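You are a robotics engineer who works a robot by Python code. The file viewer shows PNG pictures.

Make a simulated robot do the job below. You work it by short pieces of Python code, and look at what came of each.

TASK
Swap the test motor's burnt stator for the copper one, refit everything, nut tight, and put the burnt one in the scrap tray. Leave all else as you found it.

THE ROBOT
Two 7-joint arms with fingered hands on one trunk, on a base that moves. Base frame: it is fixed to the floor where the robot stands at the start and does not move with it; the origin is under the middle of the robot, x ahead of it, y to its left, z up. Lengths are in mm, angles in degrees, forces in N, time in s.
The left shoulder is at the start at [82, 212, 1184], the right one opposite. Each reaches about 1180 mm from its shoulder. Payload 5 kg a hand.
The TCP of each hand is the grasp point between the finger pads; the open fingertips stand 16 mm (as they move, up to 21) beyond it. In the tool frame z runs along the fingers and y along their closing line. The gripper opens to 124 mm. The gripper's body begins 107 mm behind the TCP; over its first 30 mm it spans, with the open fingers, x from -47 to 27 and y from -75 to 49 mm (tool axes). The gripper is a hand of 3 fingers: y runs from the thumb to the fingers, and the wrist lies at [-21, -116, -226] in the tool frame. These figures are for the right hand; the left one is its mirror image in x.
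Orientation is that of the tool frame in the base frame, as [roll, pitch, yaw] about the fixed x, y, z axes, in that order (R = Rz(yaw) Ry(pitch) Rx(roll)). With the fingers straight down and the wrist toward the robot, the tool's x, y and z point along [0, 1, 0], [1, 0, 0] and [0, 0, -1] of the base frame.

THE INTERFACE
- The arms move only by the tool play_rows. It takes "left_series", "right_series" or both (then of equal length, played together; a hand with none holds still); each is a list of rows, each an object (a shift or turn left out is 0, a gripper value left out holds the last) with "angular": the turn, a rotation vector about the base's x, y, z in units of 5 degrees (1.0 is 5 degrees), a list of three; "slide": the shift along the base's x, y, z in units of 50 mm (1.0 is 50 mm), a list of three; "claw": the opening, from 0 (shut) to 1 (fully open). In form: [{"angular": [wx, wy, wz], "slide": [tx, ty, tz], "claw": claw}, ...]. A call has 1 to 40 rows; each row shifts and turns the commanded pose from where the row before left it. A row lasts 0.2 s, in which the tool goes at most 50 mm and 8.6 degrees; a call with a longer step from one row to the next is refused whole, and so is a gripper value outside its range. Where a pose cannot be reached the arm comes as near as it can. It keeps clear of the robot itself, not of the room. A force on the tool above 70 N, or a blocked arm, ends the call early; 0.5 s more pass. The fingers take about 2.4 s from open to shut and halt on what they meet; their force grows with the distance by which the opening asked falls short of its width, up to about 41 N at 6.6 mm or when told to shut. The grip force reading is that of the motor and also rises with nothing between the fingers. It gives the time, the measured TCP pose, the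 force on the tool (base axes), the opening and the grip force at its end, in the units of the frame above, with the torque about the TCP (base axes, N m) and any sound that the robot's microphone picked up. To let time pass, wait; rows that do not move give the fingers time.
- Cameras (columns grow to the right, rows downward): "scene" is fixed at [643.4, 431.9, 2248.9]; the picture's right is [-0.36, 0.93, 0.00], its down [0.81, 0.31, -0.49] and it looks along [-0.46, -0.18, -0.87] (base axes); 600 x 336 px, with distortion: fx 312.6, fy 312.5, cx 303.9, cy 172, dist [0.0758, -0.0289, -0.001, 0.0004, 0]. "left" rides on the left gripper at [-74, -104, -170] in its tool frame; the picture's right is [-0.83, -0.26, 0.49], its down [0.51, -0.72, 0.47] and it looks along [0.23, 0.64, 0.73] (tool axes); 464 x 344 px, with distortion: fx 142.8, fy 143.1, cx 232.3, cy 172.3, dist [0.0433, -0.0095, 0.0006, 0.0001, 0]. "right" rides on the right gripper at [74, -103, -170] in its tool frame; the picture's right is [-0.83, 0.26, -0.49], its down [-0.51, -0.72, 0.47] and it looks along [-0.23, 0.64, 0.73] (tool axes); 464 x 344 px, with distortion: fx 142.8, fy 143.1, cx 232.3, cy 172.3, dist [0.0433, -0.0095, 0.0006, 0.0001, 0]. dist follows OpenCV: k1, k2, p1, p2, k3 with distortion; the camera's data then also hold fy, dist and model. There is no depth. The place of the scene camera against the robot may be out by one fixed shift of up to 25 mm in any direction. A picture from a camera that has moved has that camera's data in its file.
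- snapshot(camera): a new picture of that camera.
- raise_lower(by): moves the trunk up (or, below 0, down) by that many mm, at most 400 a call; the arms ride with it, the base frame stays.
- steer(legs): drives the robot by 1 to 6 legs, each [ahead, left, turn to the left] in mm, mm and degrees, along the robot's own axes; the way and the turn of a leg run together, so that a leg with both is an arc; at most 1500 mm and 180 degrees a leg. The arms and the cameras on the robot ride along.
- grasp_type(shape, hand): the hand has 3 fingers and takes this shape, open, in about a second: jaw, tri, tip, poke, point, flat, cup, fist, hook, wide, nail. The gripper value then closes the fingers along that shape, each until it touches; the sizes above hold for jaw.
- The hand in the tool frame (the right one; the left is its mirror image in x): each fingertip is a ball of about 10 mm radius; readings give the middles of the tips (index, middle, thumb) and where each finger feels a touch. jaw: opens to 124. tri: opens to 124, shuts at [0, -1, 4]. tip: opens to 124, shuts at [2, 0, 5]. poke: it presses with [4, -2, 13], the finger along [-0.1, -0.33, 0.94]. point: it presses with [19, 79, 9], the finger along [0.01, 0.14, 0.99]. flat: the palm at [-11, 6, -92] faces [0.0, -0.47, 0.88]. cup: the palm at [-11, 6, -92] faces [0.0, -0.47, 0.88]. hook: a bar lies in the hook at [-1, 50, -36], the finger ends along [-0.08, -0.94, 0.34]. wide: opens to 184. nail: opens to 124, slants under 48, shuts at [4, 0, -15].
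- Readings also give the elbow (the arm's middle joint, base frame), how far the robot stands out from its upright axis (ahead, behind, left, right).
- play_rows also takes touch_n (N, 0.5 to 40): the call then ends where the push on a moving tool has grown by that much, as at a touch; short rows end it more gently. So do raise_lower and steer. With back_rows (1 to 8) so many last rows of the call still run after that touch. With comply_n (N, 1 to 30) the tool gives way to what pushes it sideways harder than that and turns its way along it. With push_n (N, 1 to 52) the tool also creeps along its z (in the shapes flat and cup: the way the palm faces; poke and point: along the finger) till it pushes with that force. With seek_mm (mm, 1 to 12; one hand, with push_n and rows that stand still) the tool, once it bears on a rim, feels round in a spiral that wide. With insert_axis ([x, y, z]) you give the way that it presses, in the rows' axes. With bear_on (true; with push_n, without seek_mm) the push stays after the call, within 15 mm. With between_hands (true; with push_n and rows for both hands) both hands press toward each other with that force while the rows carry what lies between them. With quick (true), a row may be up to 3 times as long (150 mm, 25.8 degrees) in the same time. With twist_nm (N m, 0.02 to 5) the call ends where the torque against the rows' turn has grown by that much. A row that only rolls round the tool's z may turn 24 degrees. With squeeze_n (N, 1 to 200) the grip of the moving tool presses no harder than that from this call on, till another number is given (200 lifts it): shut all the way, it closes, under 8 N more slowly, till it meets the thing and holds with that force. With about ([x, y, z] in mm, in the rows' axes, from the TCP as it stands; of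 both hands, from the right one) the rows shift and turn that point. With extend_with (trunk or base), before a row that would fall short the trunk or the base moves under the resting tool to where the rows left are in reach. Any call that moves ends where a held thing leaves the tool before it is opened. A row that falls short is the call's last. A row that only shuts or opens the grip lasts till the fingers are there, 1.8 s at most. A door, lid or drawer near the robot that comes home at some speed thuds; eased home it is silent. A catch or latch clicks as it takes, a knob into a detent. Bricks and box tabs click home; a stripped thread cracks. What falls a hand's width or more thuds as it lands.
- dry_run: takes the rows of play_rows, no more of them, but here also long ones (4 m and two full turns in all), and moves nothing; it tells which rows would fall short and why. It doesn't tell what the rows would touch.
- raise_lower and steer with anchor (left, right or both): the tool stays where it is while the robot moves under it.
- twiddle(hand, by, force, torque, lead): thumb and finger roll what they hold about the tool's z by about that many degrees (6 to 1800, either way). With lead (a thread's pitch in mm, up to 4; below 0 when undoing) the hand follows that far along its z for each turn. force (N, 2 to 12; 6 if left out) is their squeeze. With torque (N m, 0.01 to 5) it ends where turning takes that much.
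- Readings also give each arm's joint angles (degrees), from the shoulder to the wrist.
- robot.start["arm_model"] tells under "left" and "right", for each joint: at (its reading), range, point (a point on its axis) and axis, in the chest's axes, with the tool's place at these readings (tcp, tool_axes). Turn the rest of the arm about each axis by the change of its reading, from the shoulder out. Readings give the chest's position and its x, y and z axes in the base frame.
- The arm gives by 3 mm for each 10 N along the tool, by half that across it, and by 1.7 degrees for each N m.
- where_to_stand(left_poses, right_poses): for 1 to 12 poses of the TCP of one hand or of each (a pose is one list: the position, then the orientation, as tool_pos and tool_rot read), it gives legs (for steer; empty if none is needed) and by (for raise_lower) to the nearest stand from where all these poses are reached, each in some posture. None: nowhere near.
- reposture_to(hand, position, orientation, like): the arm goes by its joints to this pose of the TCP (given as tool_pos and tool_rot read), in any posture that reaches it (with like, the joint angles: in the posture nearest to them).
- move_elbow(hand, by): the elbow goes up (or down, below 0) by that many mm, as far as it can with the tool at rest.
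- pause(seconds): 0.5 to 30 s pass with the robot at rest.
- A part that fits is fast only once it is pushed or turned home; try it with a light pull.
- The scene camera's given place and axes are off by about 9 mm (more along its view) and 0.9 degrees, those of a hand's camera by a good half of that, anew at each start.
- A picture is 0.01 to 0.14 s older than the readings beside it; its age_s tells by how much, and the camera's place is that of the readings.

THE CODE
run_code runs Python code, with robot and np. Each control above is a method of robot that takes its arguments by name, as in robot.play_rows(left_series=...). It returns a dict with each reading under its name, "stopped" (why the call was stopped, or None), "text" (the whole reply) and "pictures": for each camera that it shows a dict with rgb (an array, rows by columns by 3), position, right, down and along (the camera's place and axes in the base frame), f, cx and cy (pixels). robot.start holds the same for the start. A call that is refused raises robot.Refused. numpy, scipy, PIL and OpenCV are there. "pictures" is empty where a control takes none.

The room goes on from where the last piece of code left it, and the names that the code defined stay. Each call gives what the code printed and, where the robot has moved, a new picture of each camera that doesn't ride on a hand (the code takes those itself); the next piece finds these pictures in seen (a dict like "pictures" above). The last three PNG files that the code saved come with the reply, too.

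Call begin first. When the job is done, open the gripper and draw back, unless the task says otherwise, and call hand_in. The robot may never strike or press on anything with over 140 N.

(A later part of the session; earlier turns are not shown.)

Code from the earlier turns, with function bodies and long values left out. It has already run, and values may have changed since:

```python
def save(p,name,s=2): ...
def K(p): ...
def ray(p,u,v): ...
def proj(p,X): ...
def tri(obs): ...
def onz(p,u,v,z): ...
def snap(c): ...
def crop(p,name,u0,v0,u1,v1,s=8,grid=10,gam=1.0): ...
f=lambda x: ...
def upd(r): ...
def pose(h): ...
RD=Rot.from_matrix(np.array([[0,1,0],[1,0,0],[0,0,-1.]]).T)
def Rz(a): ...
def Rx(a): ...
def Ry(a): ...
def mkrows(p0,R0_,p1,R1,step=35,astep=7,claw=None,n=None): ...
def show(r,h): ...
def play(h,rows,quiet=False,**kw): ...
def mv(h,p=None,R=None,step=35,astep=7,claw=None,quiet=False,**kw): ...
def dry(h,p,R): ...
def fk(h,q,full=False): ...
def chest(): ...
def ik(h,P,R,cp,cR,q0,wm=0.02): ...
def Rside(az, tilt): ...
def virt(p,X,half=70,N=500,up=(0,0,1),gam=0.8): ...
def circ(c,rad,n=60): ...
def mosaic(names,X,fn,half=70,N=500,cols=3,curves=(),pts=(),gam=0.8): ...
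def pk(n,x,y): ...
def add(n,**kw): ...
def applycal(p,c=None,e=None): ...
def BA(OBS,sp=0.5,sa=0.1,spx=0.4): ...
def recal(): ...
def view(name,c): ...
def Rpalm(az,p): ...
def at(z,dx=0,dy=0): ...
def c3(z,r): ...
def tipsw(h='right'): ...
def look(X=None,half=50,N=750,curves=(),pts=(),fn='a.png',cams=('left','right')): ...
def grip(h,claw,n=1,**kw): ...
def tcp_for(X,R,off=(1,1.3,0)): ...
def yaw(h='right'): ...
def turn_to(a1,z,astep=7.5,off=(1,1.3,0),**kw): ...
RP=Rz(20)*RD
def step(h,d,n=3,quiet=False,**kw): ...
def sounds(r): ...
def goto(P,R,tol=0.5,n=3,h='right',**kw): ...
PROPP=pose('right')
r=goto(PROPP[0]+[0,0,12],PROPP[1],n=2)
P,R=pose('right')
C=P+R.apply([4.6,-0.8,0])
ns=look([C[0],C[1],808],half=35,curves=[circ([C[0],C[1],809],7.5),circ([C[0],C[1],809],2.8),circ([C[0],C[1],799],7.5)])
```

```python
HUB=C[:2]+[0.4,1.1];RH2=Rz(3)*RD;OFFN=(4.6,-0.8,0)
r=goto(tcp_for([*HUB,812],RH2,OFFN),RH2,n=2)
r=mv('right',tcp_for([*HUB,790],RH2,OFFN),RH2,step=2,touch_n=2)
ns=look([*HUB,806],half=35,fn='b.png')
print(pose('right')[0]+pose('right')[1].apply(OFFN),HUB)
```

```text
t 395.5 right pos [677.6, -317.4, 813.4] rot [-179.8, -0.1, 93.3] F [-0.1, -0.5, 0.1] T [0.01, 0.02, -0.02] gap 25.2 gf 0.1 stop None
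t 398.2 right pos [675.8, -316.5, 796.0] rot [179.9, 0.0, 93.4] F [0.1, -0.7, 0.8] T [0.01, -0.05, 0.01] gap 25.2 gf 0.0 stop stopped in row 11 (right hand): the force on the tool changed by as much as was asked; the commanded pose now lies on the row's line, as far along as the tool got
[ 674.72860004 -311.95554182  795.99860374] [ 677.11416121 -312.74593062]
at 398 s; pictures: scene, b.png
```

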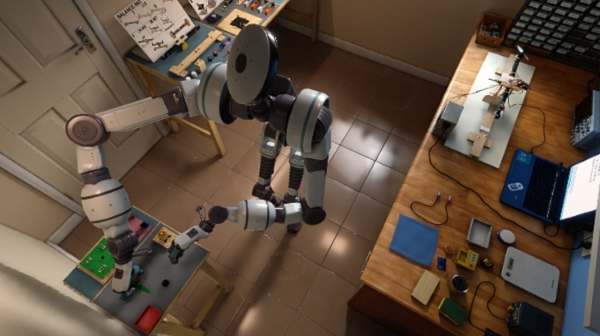

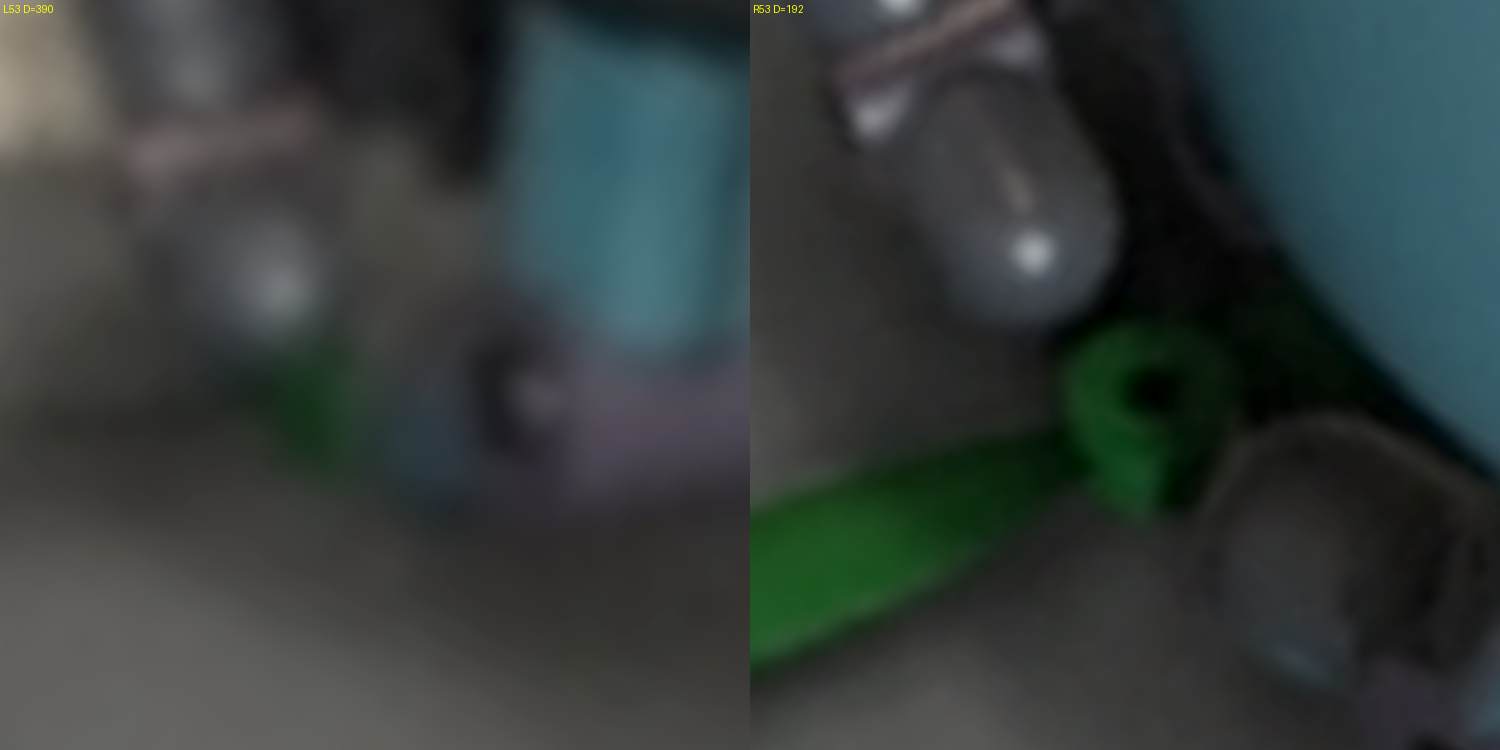

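```python
r=play('right',[{}]*2,push_n=3)
r=grip('right',0,2,squeeze_n=5,push_n=3);print(r['right_fingertips'],r.get('right_touch'))
view('Rj','right')
r=play('right',[{'slide':[0,0,0.1]}]*2+[{}]*2);print(r['right_fingertips'],r.get('right_touch'))
view('Rk','right');view('Lk','left')
mosaic(['Rj','Rk','Lk'],[*HUB,810],'b.png',half=40,N=600)
```

```text
t 398.8 right pos [676.0, -316.2, 796.3] rot [179.8, 0.0, 93.4] F [-0.1, -0.1, 3.3] T [-0.01, -0.01, 0.0] gap 24.7 gf 0.1 stop None
t 400.8 right pos [676.8, -316.6, 795.0] rot [179.8, 0.0, 93.3] F [0.6, -0.9, 2.6] T [0.0, 0.03, -0.03] gap 11.5 gf 4.7 stop None
[[6.0, 12.8, -14.8], [-11.1, -3.8, -67.6], [3.1, -18.2, -17.1]] [[6.2, 7.9, -10.8], None, [4.7, -9.1, -15.2]]
t 401.7 right pos [675.8, -317.9, 802.2] rot [179.9, 0.1, 93.4] F [0.3, -0.1, 0.1] T [0.01, -0.03, 0.01] gap 11.0 gf 4.7 stop None
[[6.0, 12.8, -14.8], [-11.1, -3.8, -67.6], [3.1, -18.2, -17.1]] [[4.0, 5.3, -14.0], None, [5.0, -8.0, -13.7]]
at 402 s; pictures: scene, b.png
```

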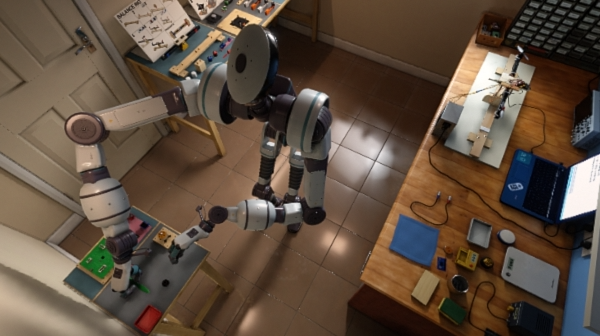

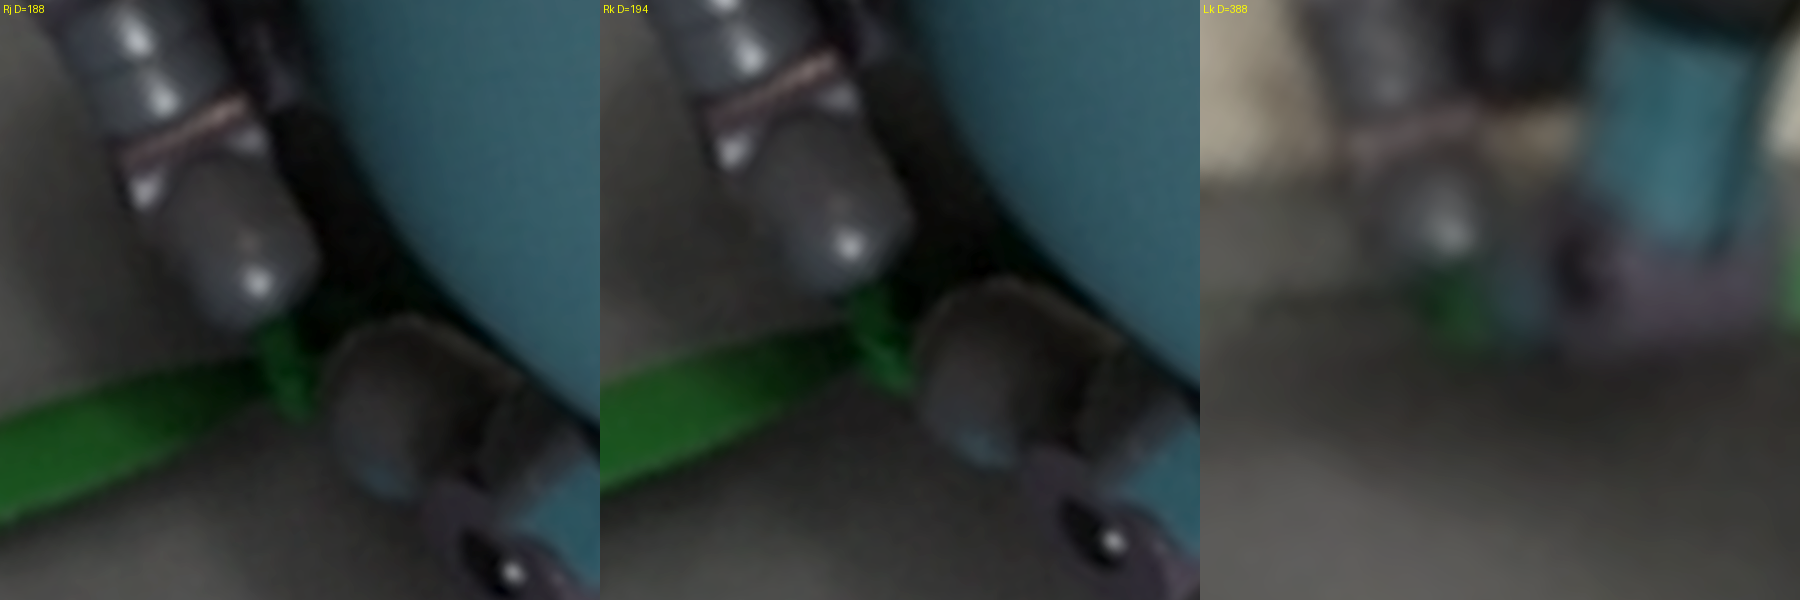

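```python
for i in range(3):
    r=upd(robot.pause(seconds=2));print(r['right_finger_gap'],r['right_grasp_force'],r.get('right_touch'))
view('Rl','right');view('Ll','left')
mosaic(['Rk','Rl','Ll'],[*HUB,810],'b.png',half=40,N=600)
```

```text
11.0 5.0 [[3.5, 6.0, -14.2], None, [4.7, -9.6, -13.9]]
9.9 4.9 [[3.8, 6.0, -12.7], None, [5.1, -8.9, -13.0]]
9.9 5.1 [[3.8, 6.4, -13.6], None, [4.5, -9.5, -12.8]]
at 408 s; pictures: scene, b.png
```

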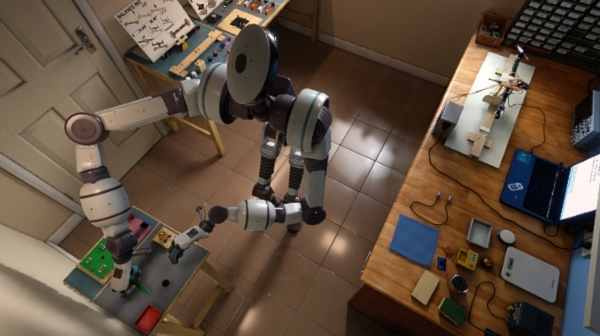

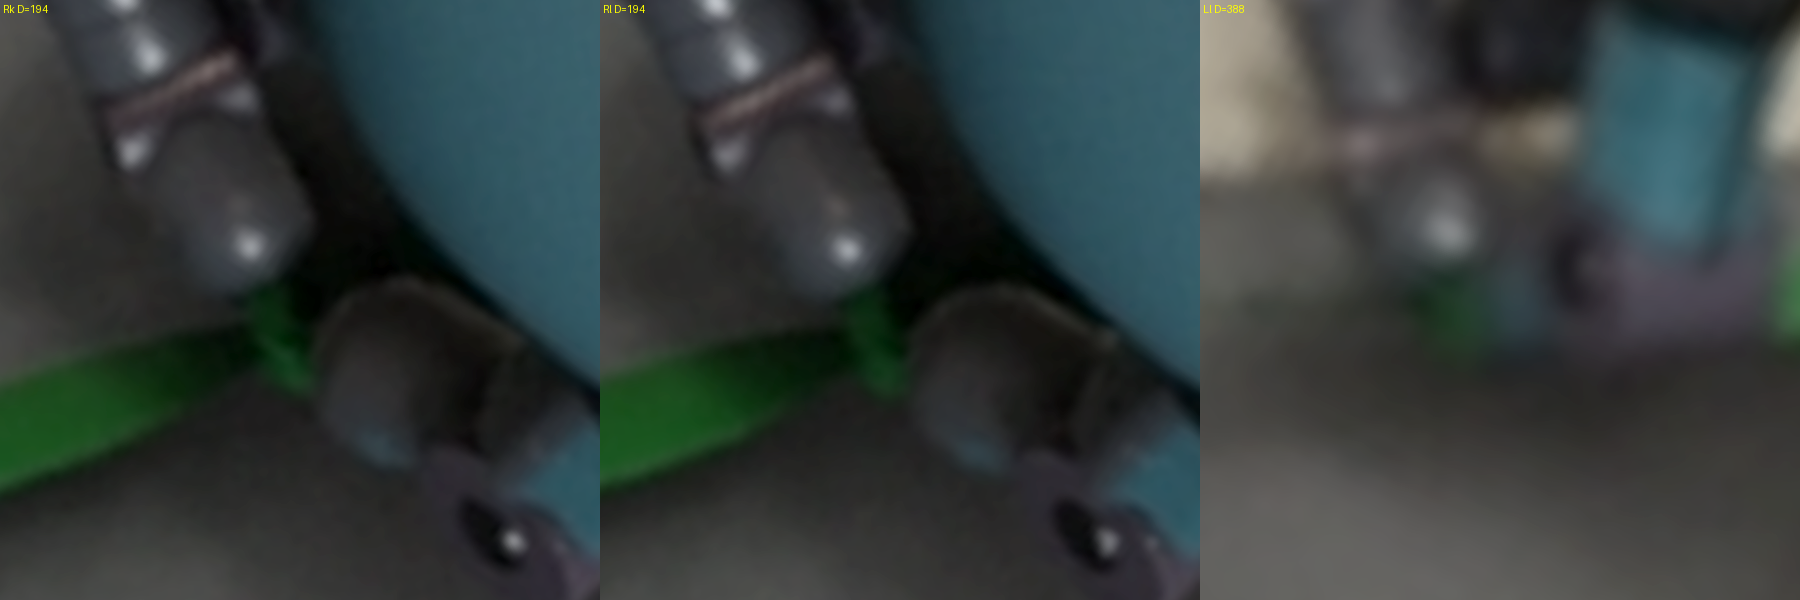

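```python
AX=np.array([455.9,-313.6]);OFFH=(4.3,-1.5,0);RH3=Rz(8)*RD
P,R=pose('right');T=tcp_for(at(886),RH3,OFFH)
rows=mkrows(P,R,P+[0,0,85],R,n=5)+mkrows(P+[0,0,85],R,T,RH3,n=9)
r=play('right',rows);print(r.get('right_touch'))
r=mv('right',tcp_for(at(879),RH3,OFFH),RH3,step=4);print(r.get('right_touch'))
look(at(878),half=30,pts=[at(873.5)])
```

```text
t 411.0 right pos [456.6, -316.4, 888.3] rot [179.6, 0.1, 97.4] F [-0.2, 1.0, 0.2] T [-0.03, -0.02, 0.02] gap 10.0 gf 4.7 stop None
[[4.3, 5.7, -11.9], None, [4.9, -9.0, -13.1]]
t 412.0 right pos [459.2, -317.4, 876.7] rot [-179.8, -0.2, 98.2] F [0.3, -0.7, 0.3] T [0.01, 0.01, 0.01] gap 10.0 gf 5.4 stop None
[[4.8, 6.3, -12.0], None, [5.1, -8.8, -12.9]]
at 412 s; pictures: scene, a.png
```

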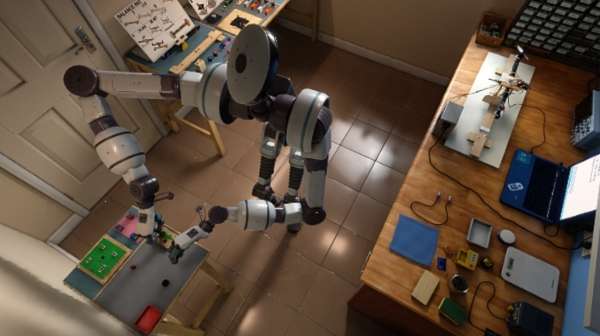

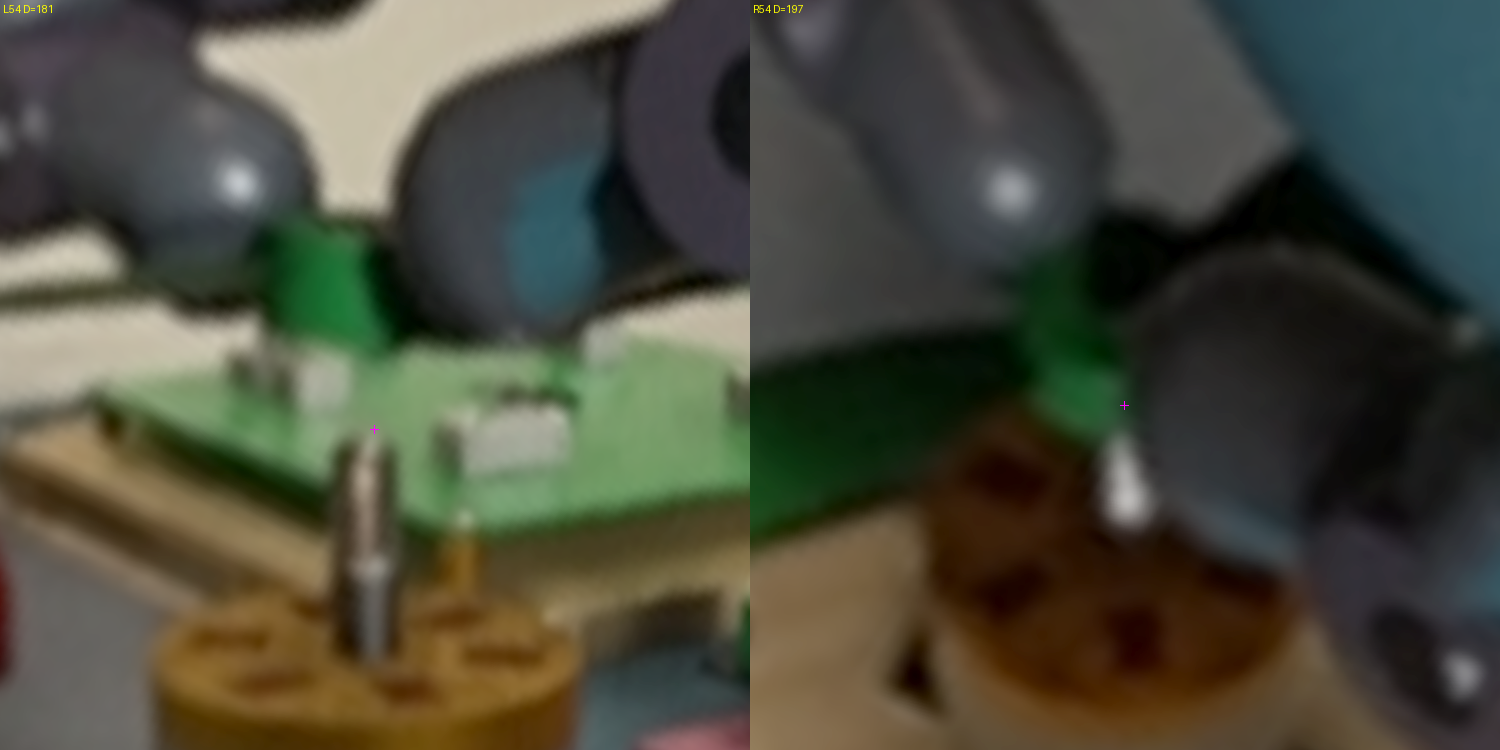

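```python
r=step('right',[-1.0,-0.9,-4],1)
view('Lm','left');view('Rm','right')
r=mv('right',pose('right')[0]+[0,0,-20],step=2,touch_n=1.8);print(r.get('right_touch'))
view('Ln','left');view('Rn','right')
mosaic(['Lm','Rm','Ln','Rn'],at(872),'a.png',half=28,N=600,cols=2)
```

```text
right [458.7, -318.6, 873.9] [-179.8, -0.1, 98.2] Fm None T [0.01, 0.01, 0.01] gap 9.8 gf 5.3 touch [[4.9, 5.7, -12.6], None, [4.9, -8.9, -15.0]]  
t 415.3 right pos [459.1, -319.2, 858.3] rot [-179.8, -0.2, 98.1] F [-0.8, 1.2, -0.2] T [-0.01, 0.03, -0.02] gap 9.9 gf 5.4 stop stopped in row 10 (right hand): the force on the tool changed by as much as was asked; the commanded pose now lies on the row's line, as far along as the tool got
[[5.5, 6.2, -14.0], None, [5.3, -9.5, -13.1]]
at 415 s; pictures: scene, a.png
```

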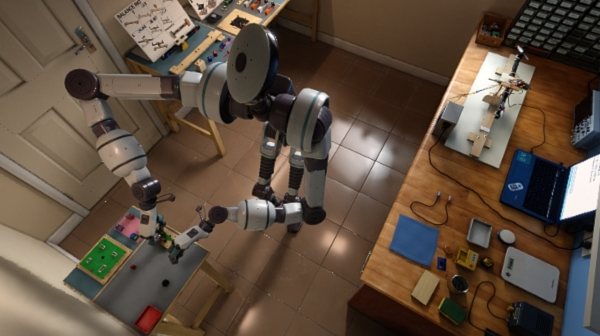

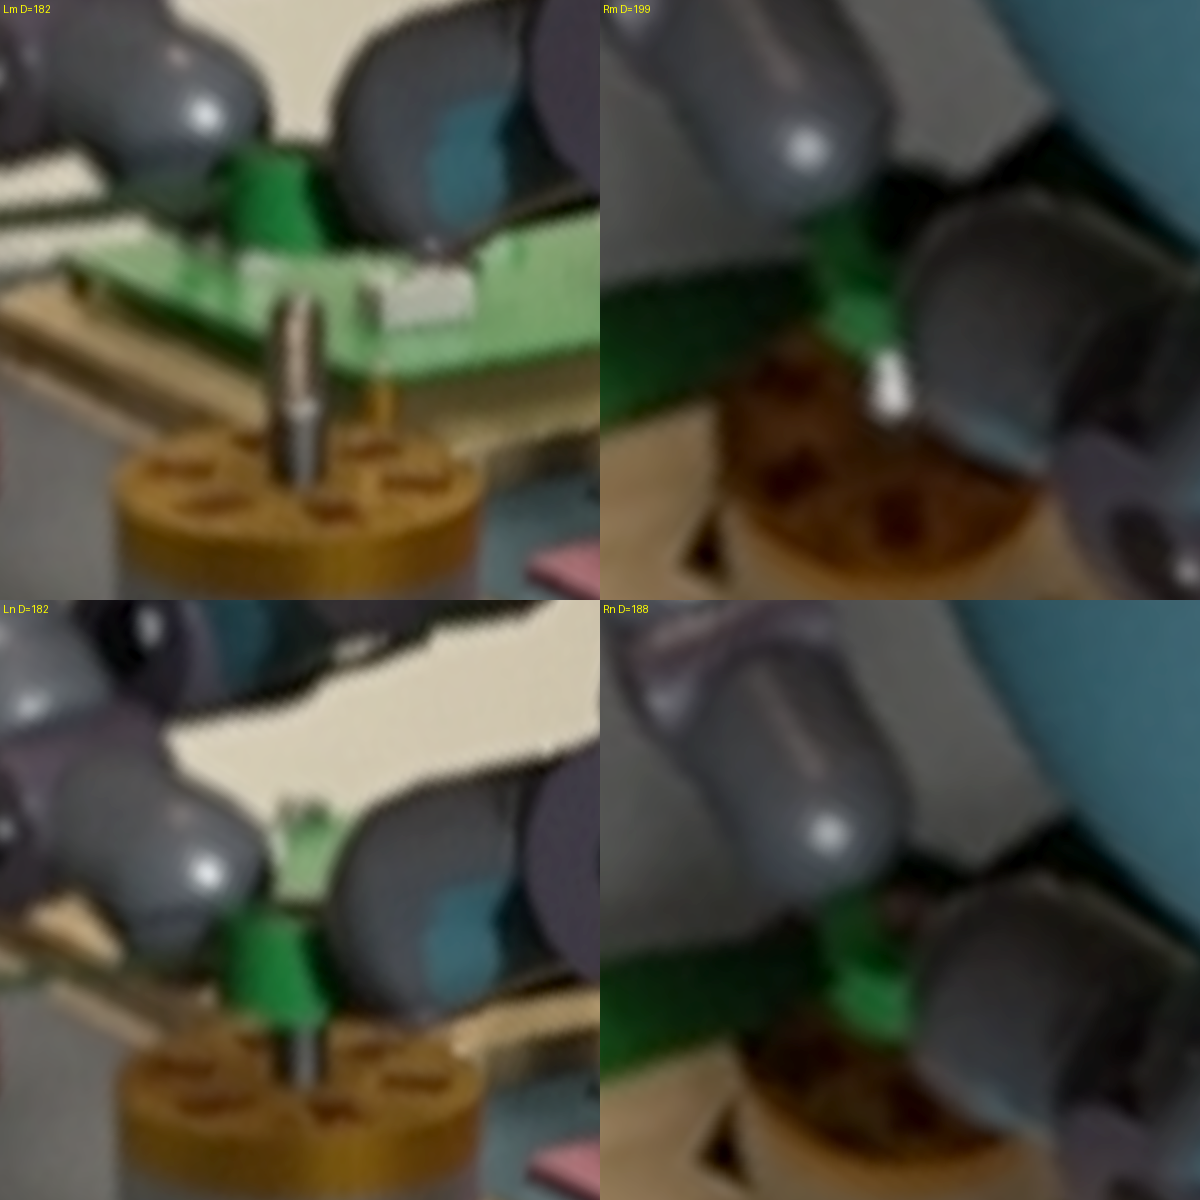

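```python
r=step('right',[-0.4,0.4,0],3)
r=mv('right',pose('right')[0]+[0,0,-9],step=1.5,touch_n=2.2);print(r.get('right_touch'))
r=step('right',[0,0,0],3)
look(at(865),half=28)
```

```text
right [459.2, -319.0, 858.5] [-179.8, -0.1, 98.1] Fm [-0.14, 1.56, 0.36] T [-0.03, 0.0, -0.03] gap 8.6 gf 5.0 touch [[4.4, 4.7, -12.1], None, [4.1, -9.9, -11.9]]  
t 418.3 right pos [458.7, -318.0, 852.8] rot [-179.8, -0.2, 98.1] F [0.4, 0.1, 1.5] T [-0.03, 0.02, -0.04] gap 8.7 gf 5.3 stop stopped in row 6 (right hand): the force on the tool changed by as much as was asked; the commanded pose now lies on the row's line, as far along as the tool got
[[5.2, 5.8, -12.7], None, [3.7, -10.4, -12.3]]
right [458.7, -318.0, 852.8] [-179.8, -0.2, 98.1] Fm [-0.35, 0.19, 1.2] T [0.04, 0.04, 0.0] gap 8.7 gf 4.7 touch [[4.7, 5.4, -12.1], None, [3.9, -10.2, -13.1]]
at 419 s; pictures: scene, a.png
```

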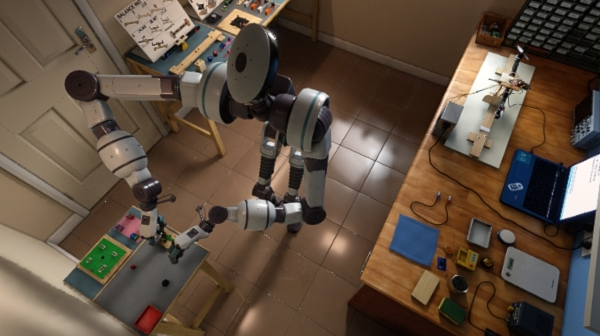

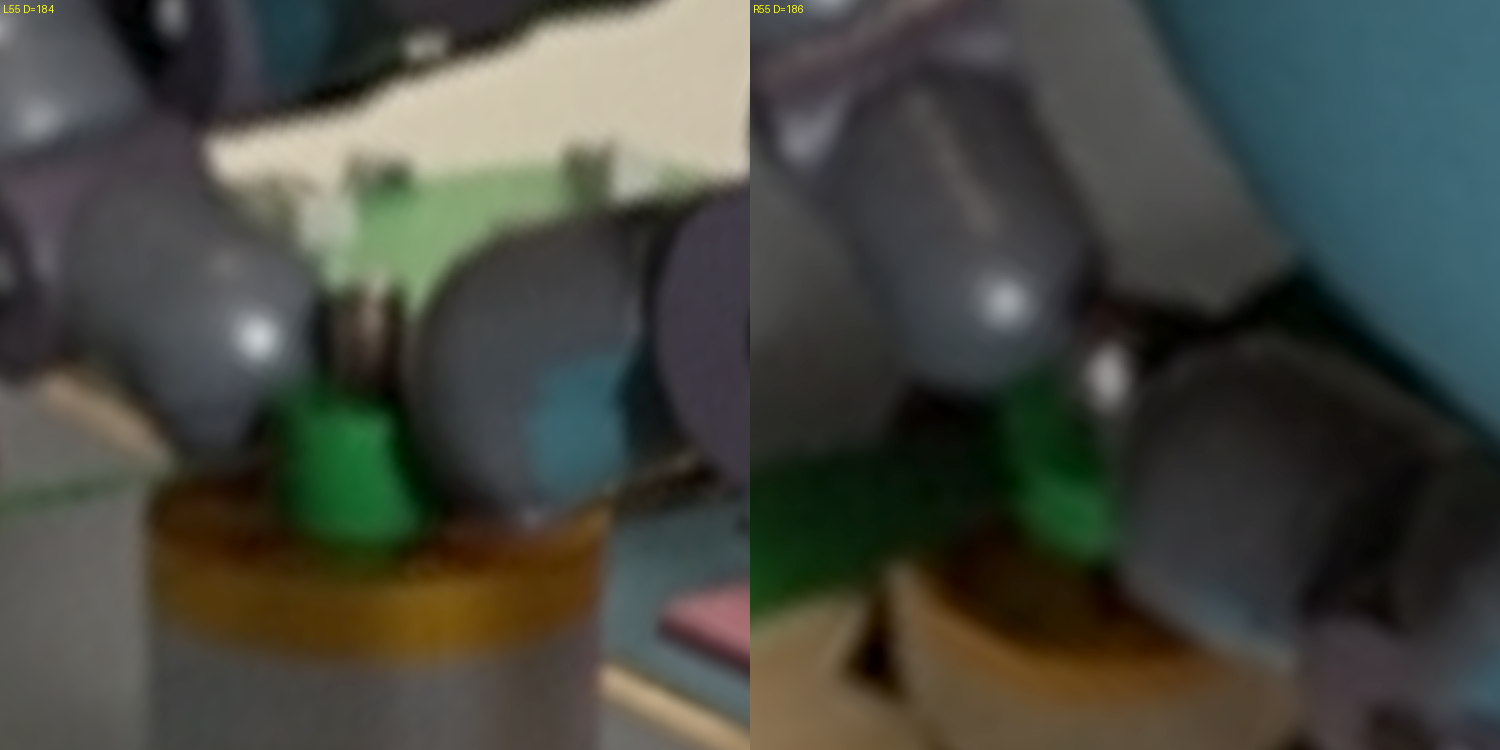

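```python
r=play('right',[{'claw':c} for c in [0.11,0.15,0.19,0.22]]+[{}]*2);print(sounds(r))
r=mv('right',pose('right')[0]+[0,0,30],step=5,touch_n=3)
r=mv('right',pose('right')[0]+[0,0,35],step=20)
ns=look(at(860),half=35,fn='b.png')
mosaic(['L19',ns[0]],at(860),'b.png',half=30,N=750,curves=[c3(855.5,17.5),c3(865,7.5)],pts=[at(873.5)])
r=mv('right',[619.7,-370.4,915],RP,step=25)
r=upd(robot.grasp_type(shape='tip',hand='right'))
r=grip('right',0.28,1)
r=mv('right',[619.7,-370.4,850],RP,step=20)
r=goto(np.array([619.7,-370.4,838]),RP,n=2)
r=mv('right',[619.7,-370.4,818],RP,step=3,touch_n=2)
P,R=pose('right');C=P+R.apply([1.3,0,0])
ns=look([C[0],C[1],812],half=35,curves=[circ([C[0],C[1],811],9),circ([C[0],C[1],799],9)],pts=[[C[0],C[1],825]])
```

```text
t 421.3 right pos [458.7, -318.1, 852.3] rot [-179.8, -0.2, 98.1] F [0.4, 0.0, -0.3] T [0.0, 0.01, 0.0] gap 28.3 gf 0.1 stop None

t 422.9 right pos [458.9, -317.8, 882.3] rot [-179.8, -0.2, 98.1] F [0.5, -0.4, 0.4] T [-0.01, -0.02, -0.02] gap 28.3 gf 0.0 stop None
t 423.8 right pos [459.7, -317.8, 916.7] rot [-179.9, -0.2, 98.2] F [1.1, -0.8, 1.0] T [0.0, 0.0, -0.03] gap 28.6 gf 0.0 stop None
t 425.7 right pos [618.5, -372.3, 915.3] rot [-179.7, -0.1, 110.0] F [-0.4, -1.2, -0.9] T [0.01, 0.0, -0.01] gap 28.6 gf 0.1 stop None
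t 429.3 right pos [619.2, -371.3, 914.6] rot [-179.7, -0.1, 110.0] F [0.2, 0.0, -0.1] T [0.01, -0.01, -0.01] gap 34.6 gf 0.1 stop None
t 430.9 right pos [618.6, -370.5, 850.1] rot [179.9, 0.4, 110.1] F [-0.1, 0.2, -0.9] T [0.0, -0.02, 0.01] gap 35.6 gf 0.0 stop None
t 432.2 right pos [618.5, -369.0, 838.2] rot [179.9, 0.0, 110.1] F [-0.9, -0.3, 0.5] T [0.01, -0.03, 0.0] gap 35.6 gf 0.0 stop None
t 434.1 right pos [621.2, -370.6, 816.5] rot [179.8, -0.1, 109.7] F [-0.4, -0.1, 0.9] T [-0.01, 0.04, 0.01] gap 35.6 gf 0.1 stop None
at 434 s; pictures: scene, b.png, a.png
```

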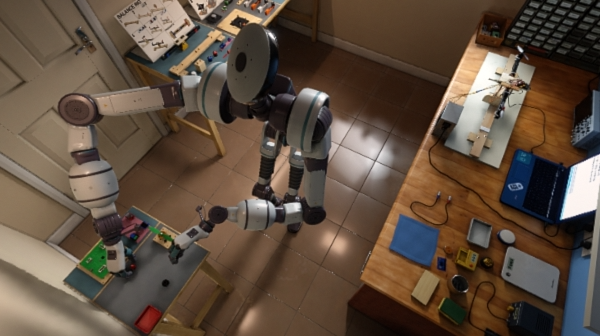

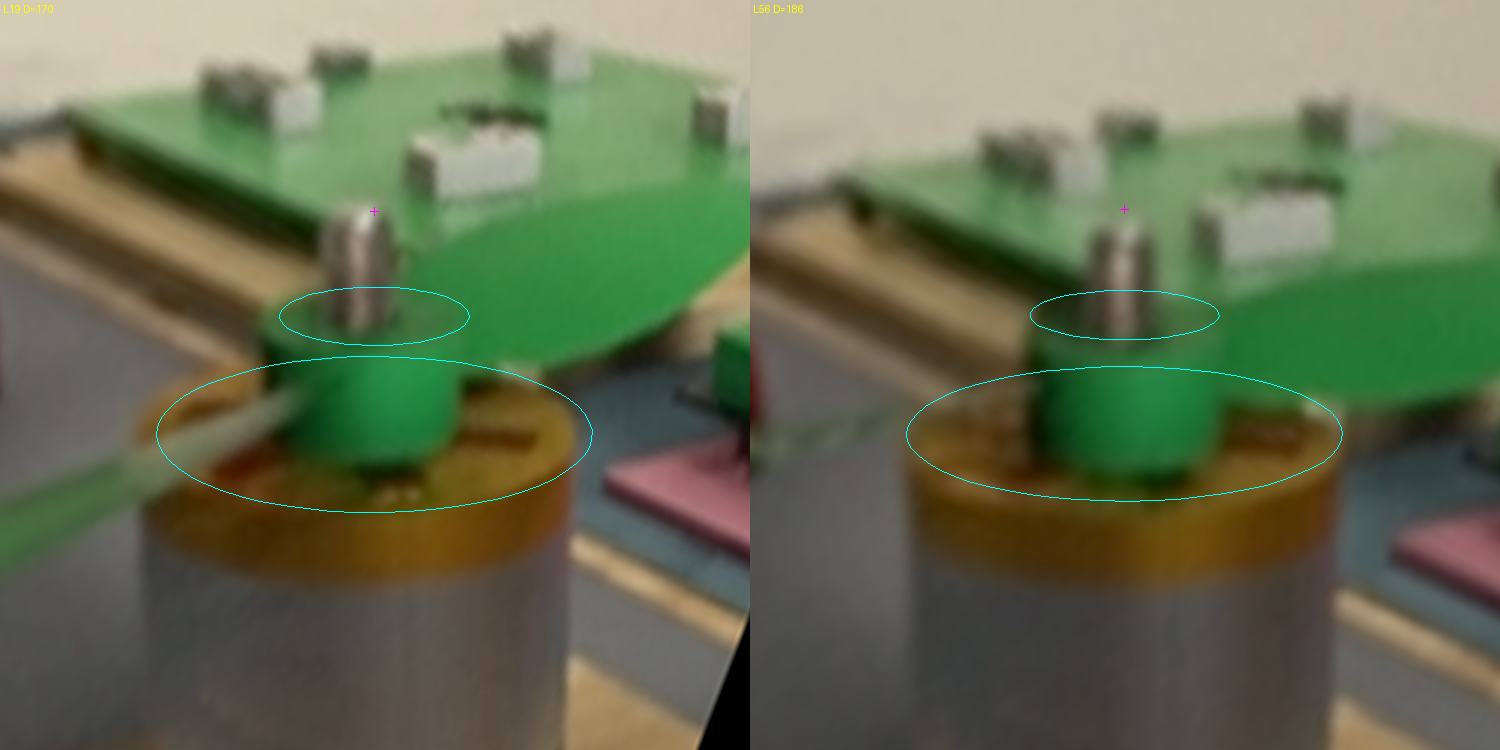

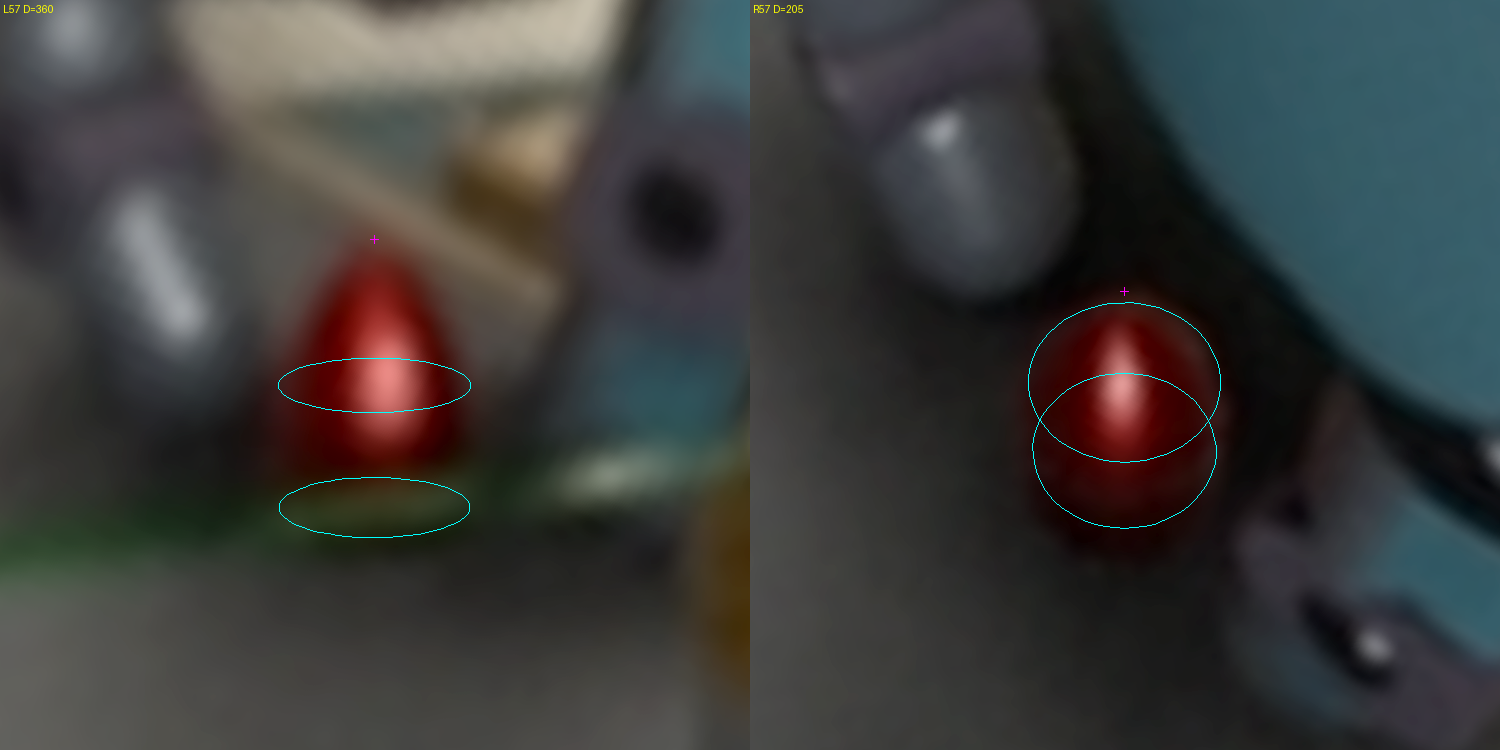

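```python
r=grip('right',0,3,squeeze_n=8);print(r.get('right_touch'),r['right_mean force'])
r=mv('right',pose('right')[0]+[0,0,10],step=4);print(r.get('right_touch'))
r=upd(robot.pause(seconds=1.5));t=r.get('right_touch');print(t,r['right_finger_gap'],r['right_grasp_force'])
if t and t[0] and t[2]:
    OFFU=(np.array(t[0])+t[2])/2*[1,1,0]
    r=mv('right',pose('right')[0]*[1,1,0]+[0,0,912],step=20)
    RU=Rz(40)*RD
    r=mv('right',tcp_for(at(910),RU,OFFU),RU,step=20)
    r=goto(tcp_for(at(898),RU,OFFU),RU,n=2);print(r['right_touch'],r['right_joint angles'])
    look(at(882),half=30,pts=[at(873.5)])
```

```text
t 436.4 right pos [621.2, -370.6, 816.1] rot [179.9, -0.1, 109.7] F [-0.5, 0.2, 0.1] T [0.02, 0.0, -0.03] gap 15.5 gf 7.6 stop None
[[3.0, 8.6, 5.1], None, [2.7, -9.7, 4.3]] [-0.23, -0.3, 0.18]
t 437.3 right pos [620.9, -371.2, 826.7] rot [179.8, -0.1, 109.7] F [0.2, 0.9, -0.1] T [-0.04, -0.03, 0.02] gap 15.5 gf 8.4 stop None
[[3.1, 9.7, 5.5], None, [2.4, -9.2, 4.0]]
[[3.3, 9.3, 5.4], None, [2.8, -8.7, 4.2]] 15.5 7.7
t 440.4 right pos [621.7, -370.7, 911.6] rot [179.8, -0.1, 109.7] F [-0.5, 0.9, -1.0] T [0.01, -0.01, 0.02] gap 15.5 gf 8.1 stop None
t 442.9 right pos [458.7, -318.6, 910.5] rot [-179.8, -0.2, 130.1] F [0.3, -0.6, 0.5] T [-0.01, 0.01, -0.02] gap 15.4 gf 8.5 stop None
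t 444.3 right pos [458.1, -315.8, 896.0] rot [180.0, 0.0, 130.1] F [-1.0, 0.3, -0.6] T [-0.03, 0.0, -0.04] gap 15.4 gf 8.2 stop None
[[3.5, 9.0, 5.0], None, [1.8, -9.5, 5.5]] [-26.5, 121.0, 14.3, 119.4, -112.8, 10.6, -152.3]
at 444 s; pictures: scene, a.png
```

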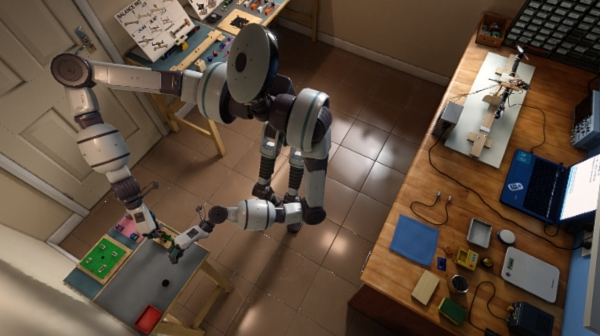

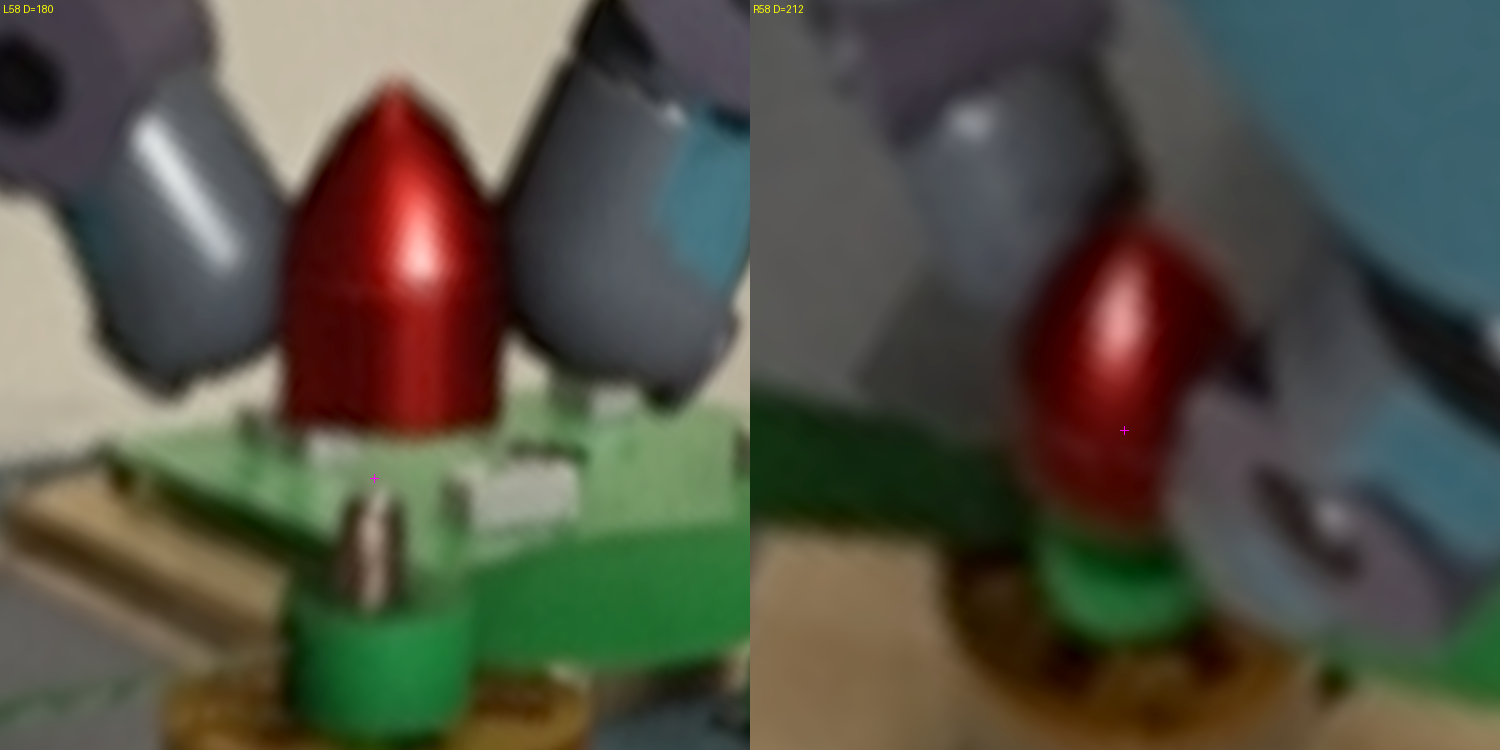

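```python
r=step('right',[1.3,0.5,-3.5],2)
look(at(878),half=25,pts=[at(873.5)])
```

```text
right [457.6, -316.1, 893.7] [180.0, 0.0, 130.1] Fm [0.42, 0.07, -0.54] T [0.01, -0.06, 0.0] gap 15.4 gf 7.8 touch [[3.8, 9.3, 4.0], None, [1.9, -9.1, 4.5]]
at 445 s; pictures: scene, a.png
```

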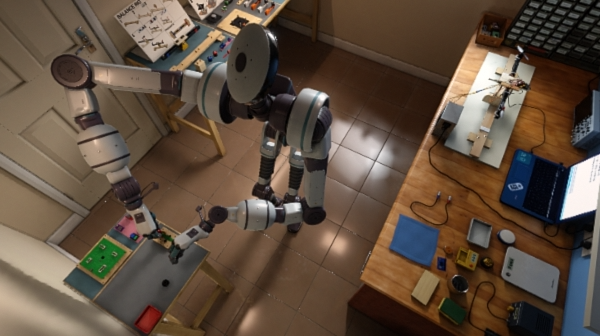

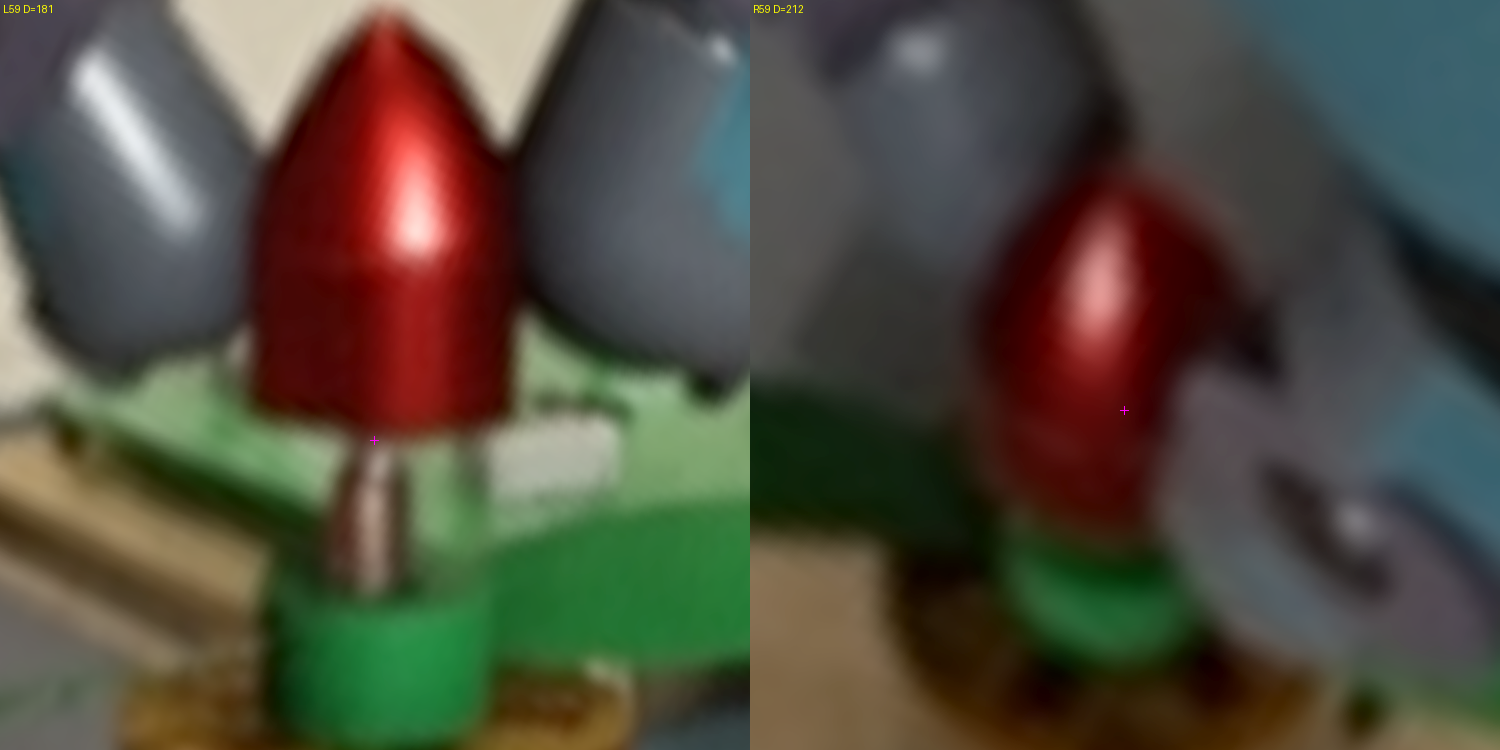

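```python
r=step('right',[0.8,0.5,-0.5],2)
r=mv('right',pose('right')[0]+[0,0,-10],step=1.2,touch_n=1.8)
r=step('right',[0,0,0],3)
look(at(875),half=25,pts=[at(873.5)],curves=[c3(869.4,9)])
```

```text
right [459.9, -314.4, 892.6] [180.0, 0.0, 130.1] Fm [0.08, -0.06, 0.04] T [-0.01, -0.01, -0.02] gap 15.4 gf 7.8 touch [[3.7, 8.6, 4.7], None, [1.5, -9.8, 5.1]]  
t 447.1 right pos [460.1, -314.9, 889.8] rot [180.0, 0.0, 130.1] F [-0.5, -0.8, 0.2] T [0.05, -0.03, -0.02] gap 15.4 gf 7.9 stop stopped in row 5 (right hand): the force on the tool changed by as much as was asked; the commanded pose now lies on the row's line, as far along as the tool got
right [460.1, -314.9, 889.8] [180.0, 0.0, 130.1] Fm [0.26, 0.2, 0.94] T [-0.01, -0.01, 0.01] gap 15.4 gf 8.2 touch [[2.6, 9.1, 3.7], None, [2.2, -9.1, 4.4]]
at 448 s; pictures: scene, a.png
```

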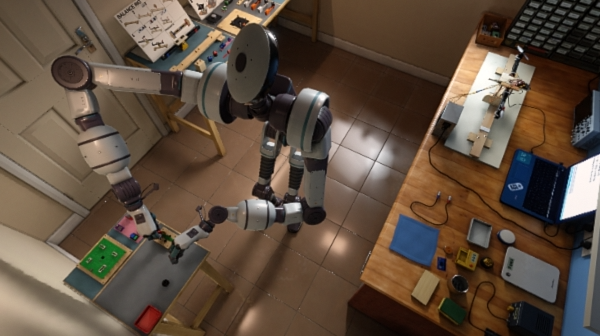

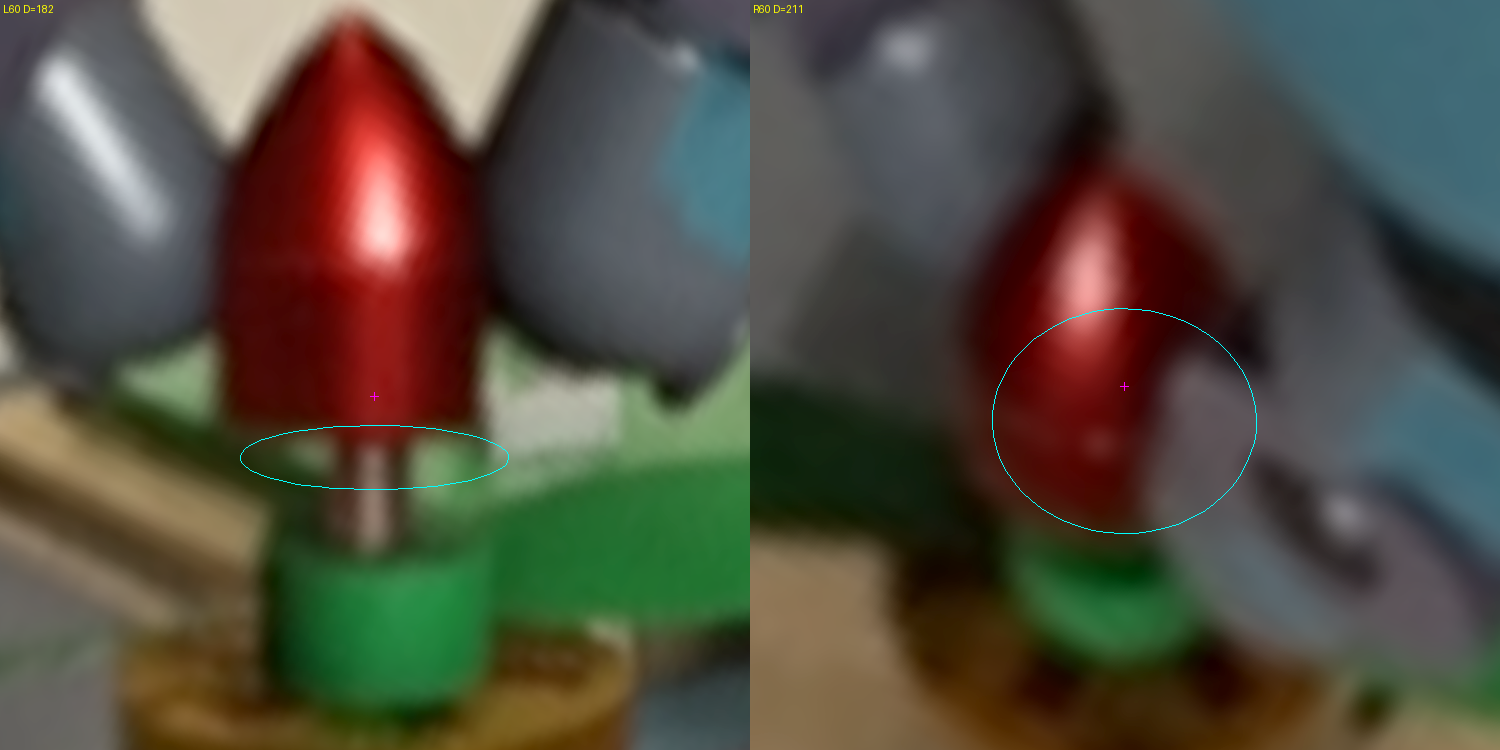

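```python
r=step('right',[-0.9,-0.7,1.2],2)
r=mv('right',pose('right')[0]+[0,0,-7],step=1.0,touch_n=1.8)
r=step('right',[0,0,0],3)
look(at(875),half=25,pts=[at(873.5)],curves=[c3(869.4,9)])
```

```text
right [459.0, -316.5, 890.7] [180.0, 0.0, 130.1] Fm [0.27, 0.04, -0.31] T [-0.03, 0.01, 0.0] gap 15.4 gf 7.8 touch [[4.3, 8.3, 4.9], None, [1.5, -8.0, 4.8]]  
t 450.1 right pos [459.4, -315.7, 890.2] rot [180.0, 0.0, 130.1] F [0.0, -1.0, 0.5] T [-0.01, -0.02, 0.0] gap 15.4 gf 7.9 stop stopped in row 4 (right hand): the force on the tool changed by as much as was asked; the commanded pose now lies on the row's line, as far along as the tool got
right [459.3, -315.6, 890.2] [180.0, 0.0, 130.1] Fm [-0.01, 0.16, -0.25] T [0.01, 0.0, 0.0] gap 15.1 gf 8.0 touch [[3.4, 8.4, 5.2], None, [2.0, -8.6, 5.4]]
at 451 s; pictures: scene, a.png
```

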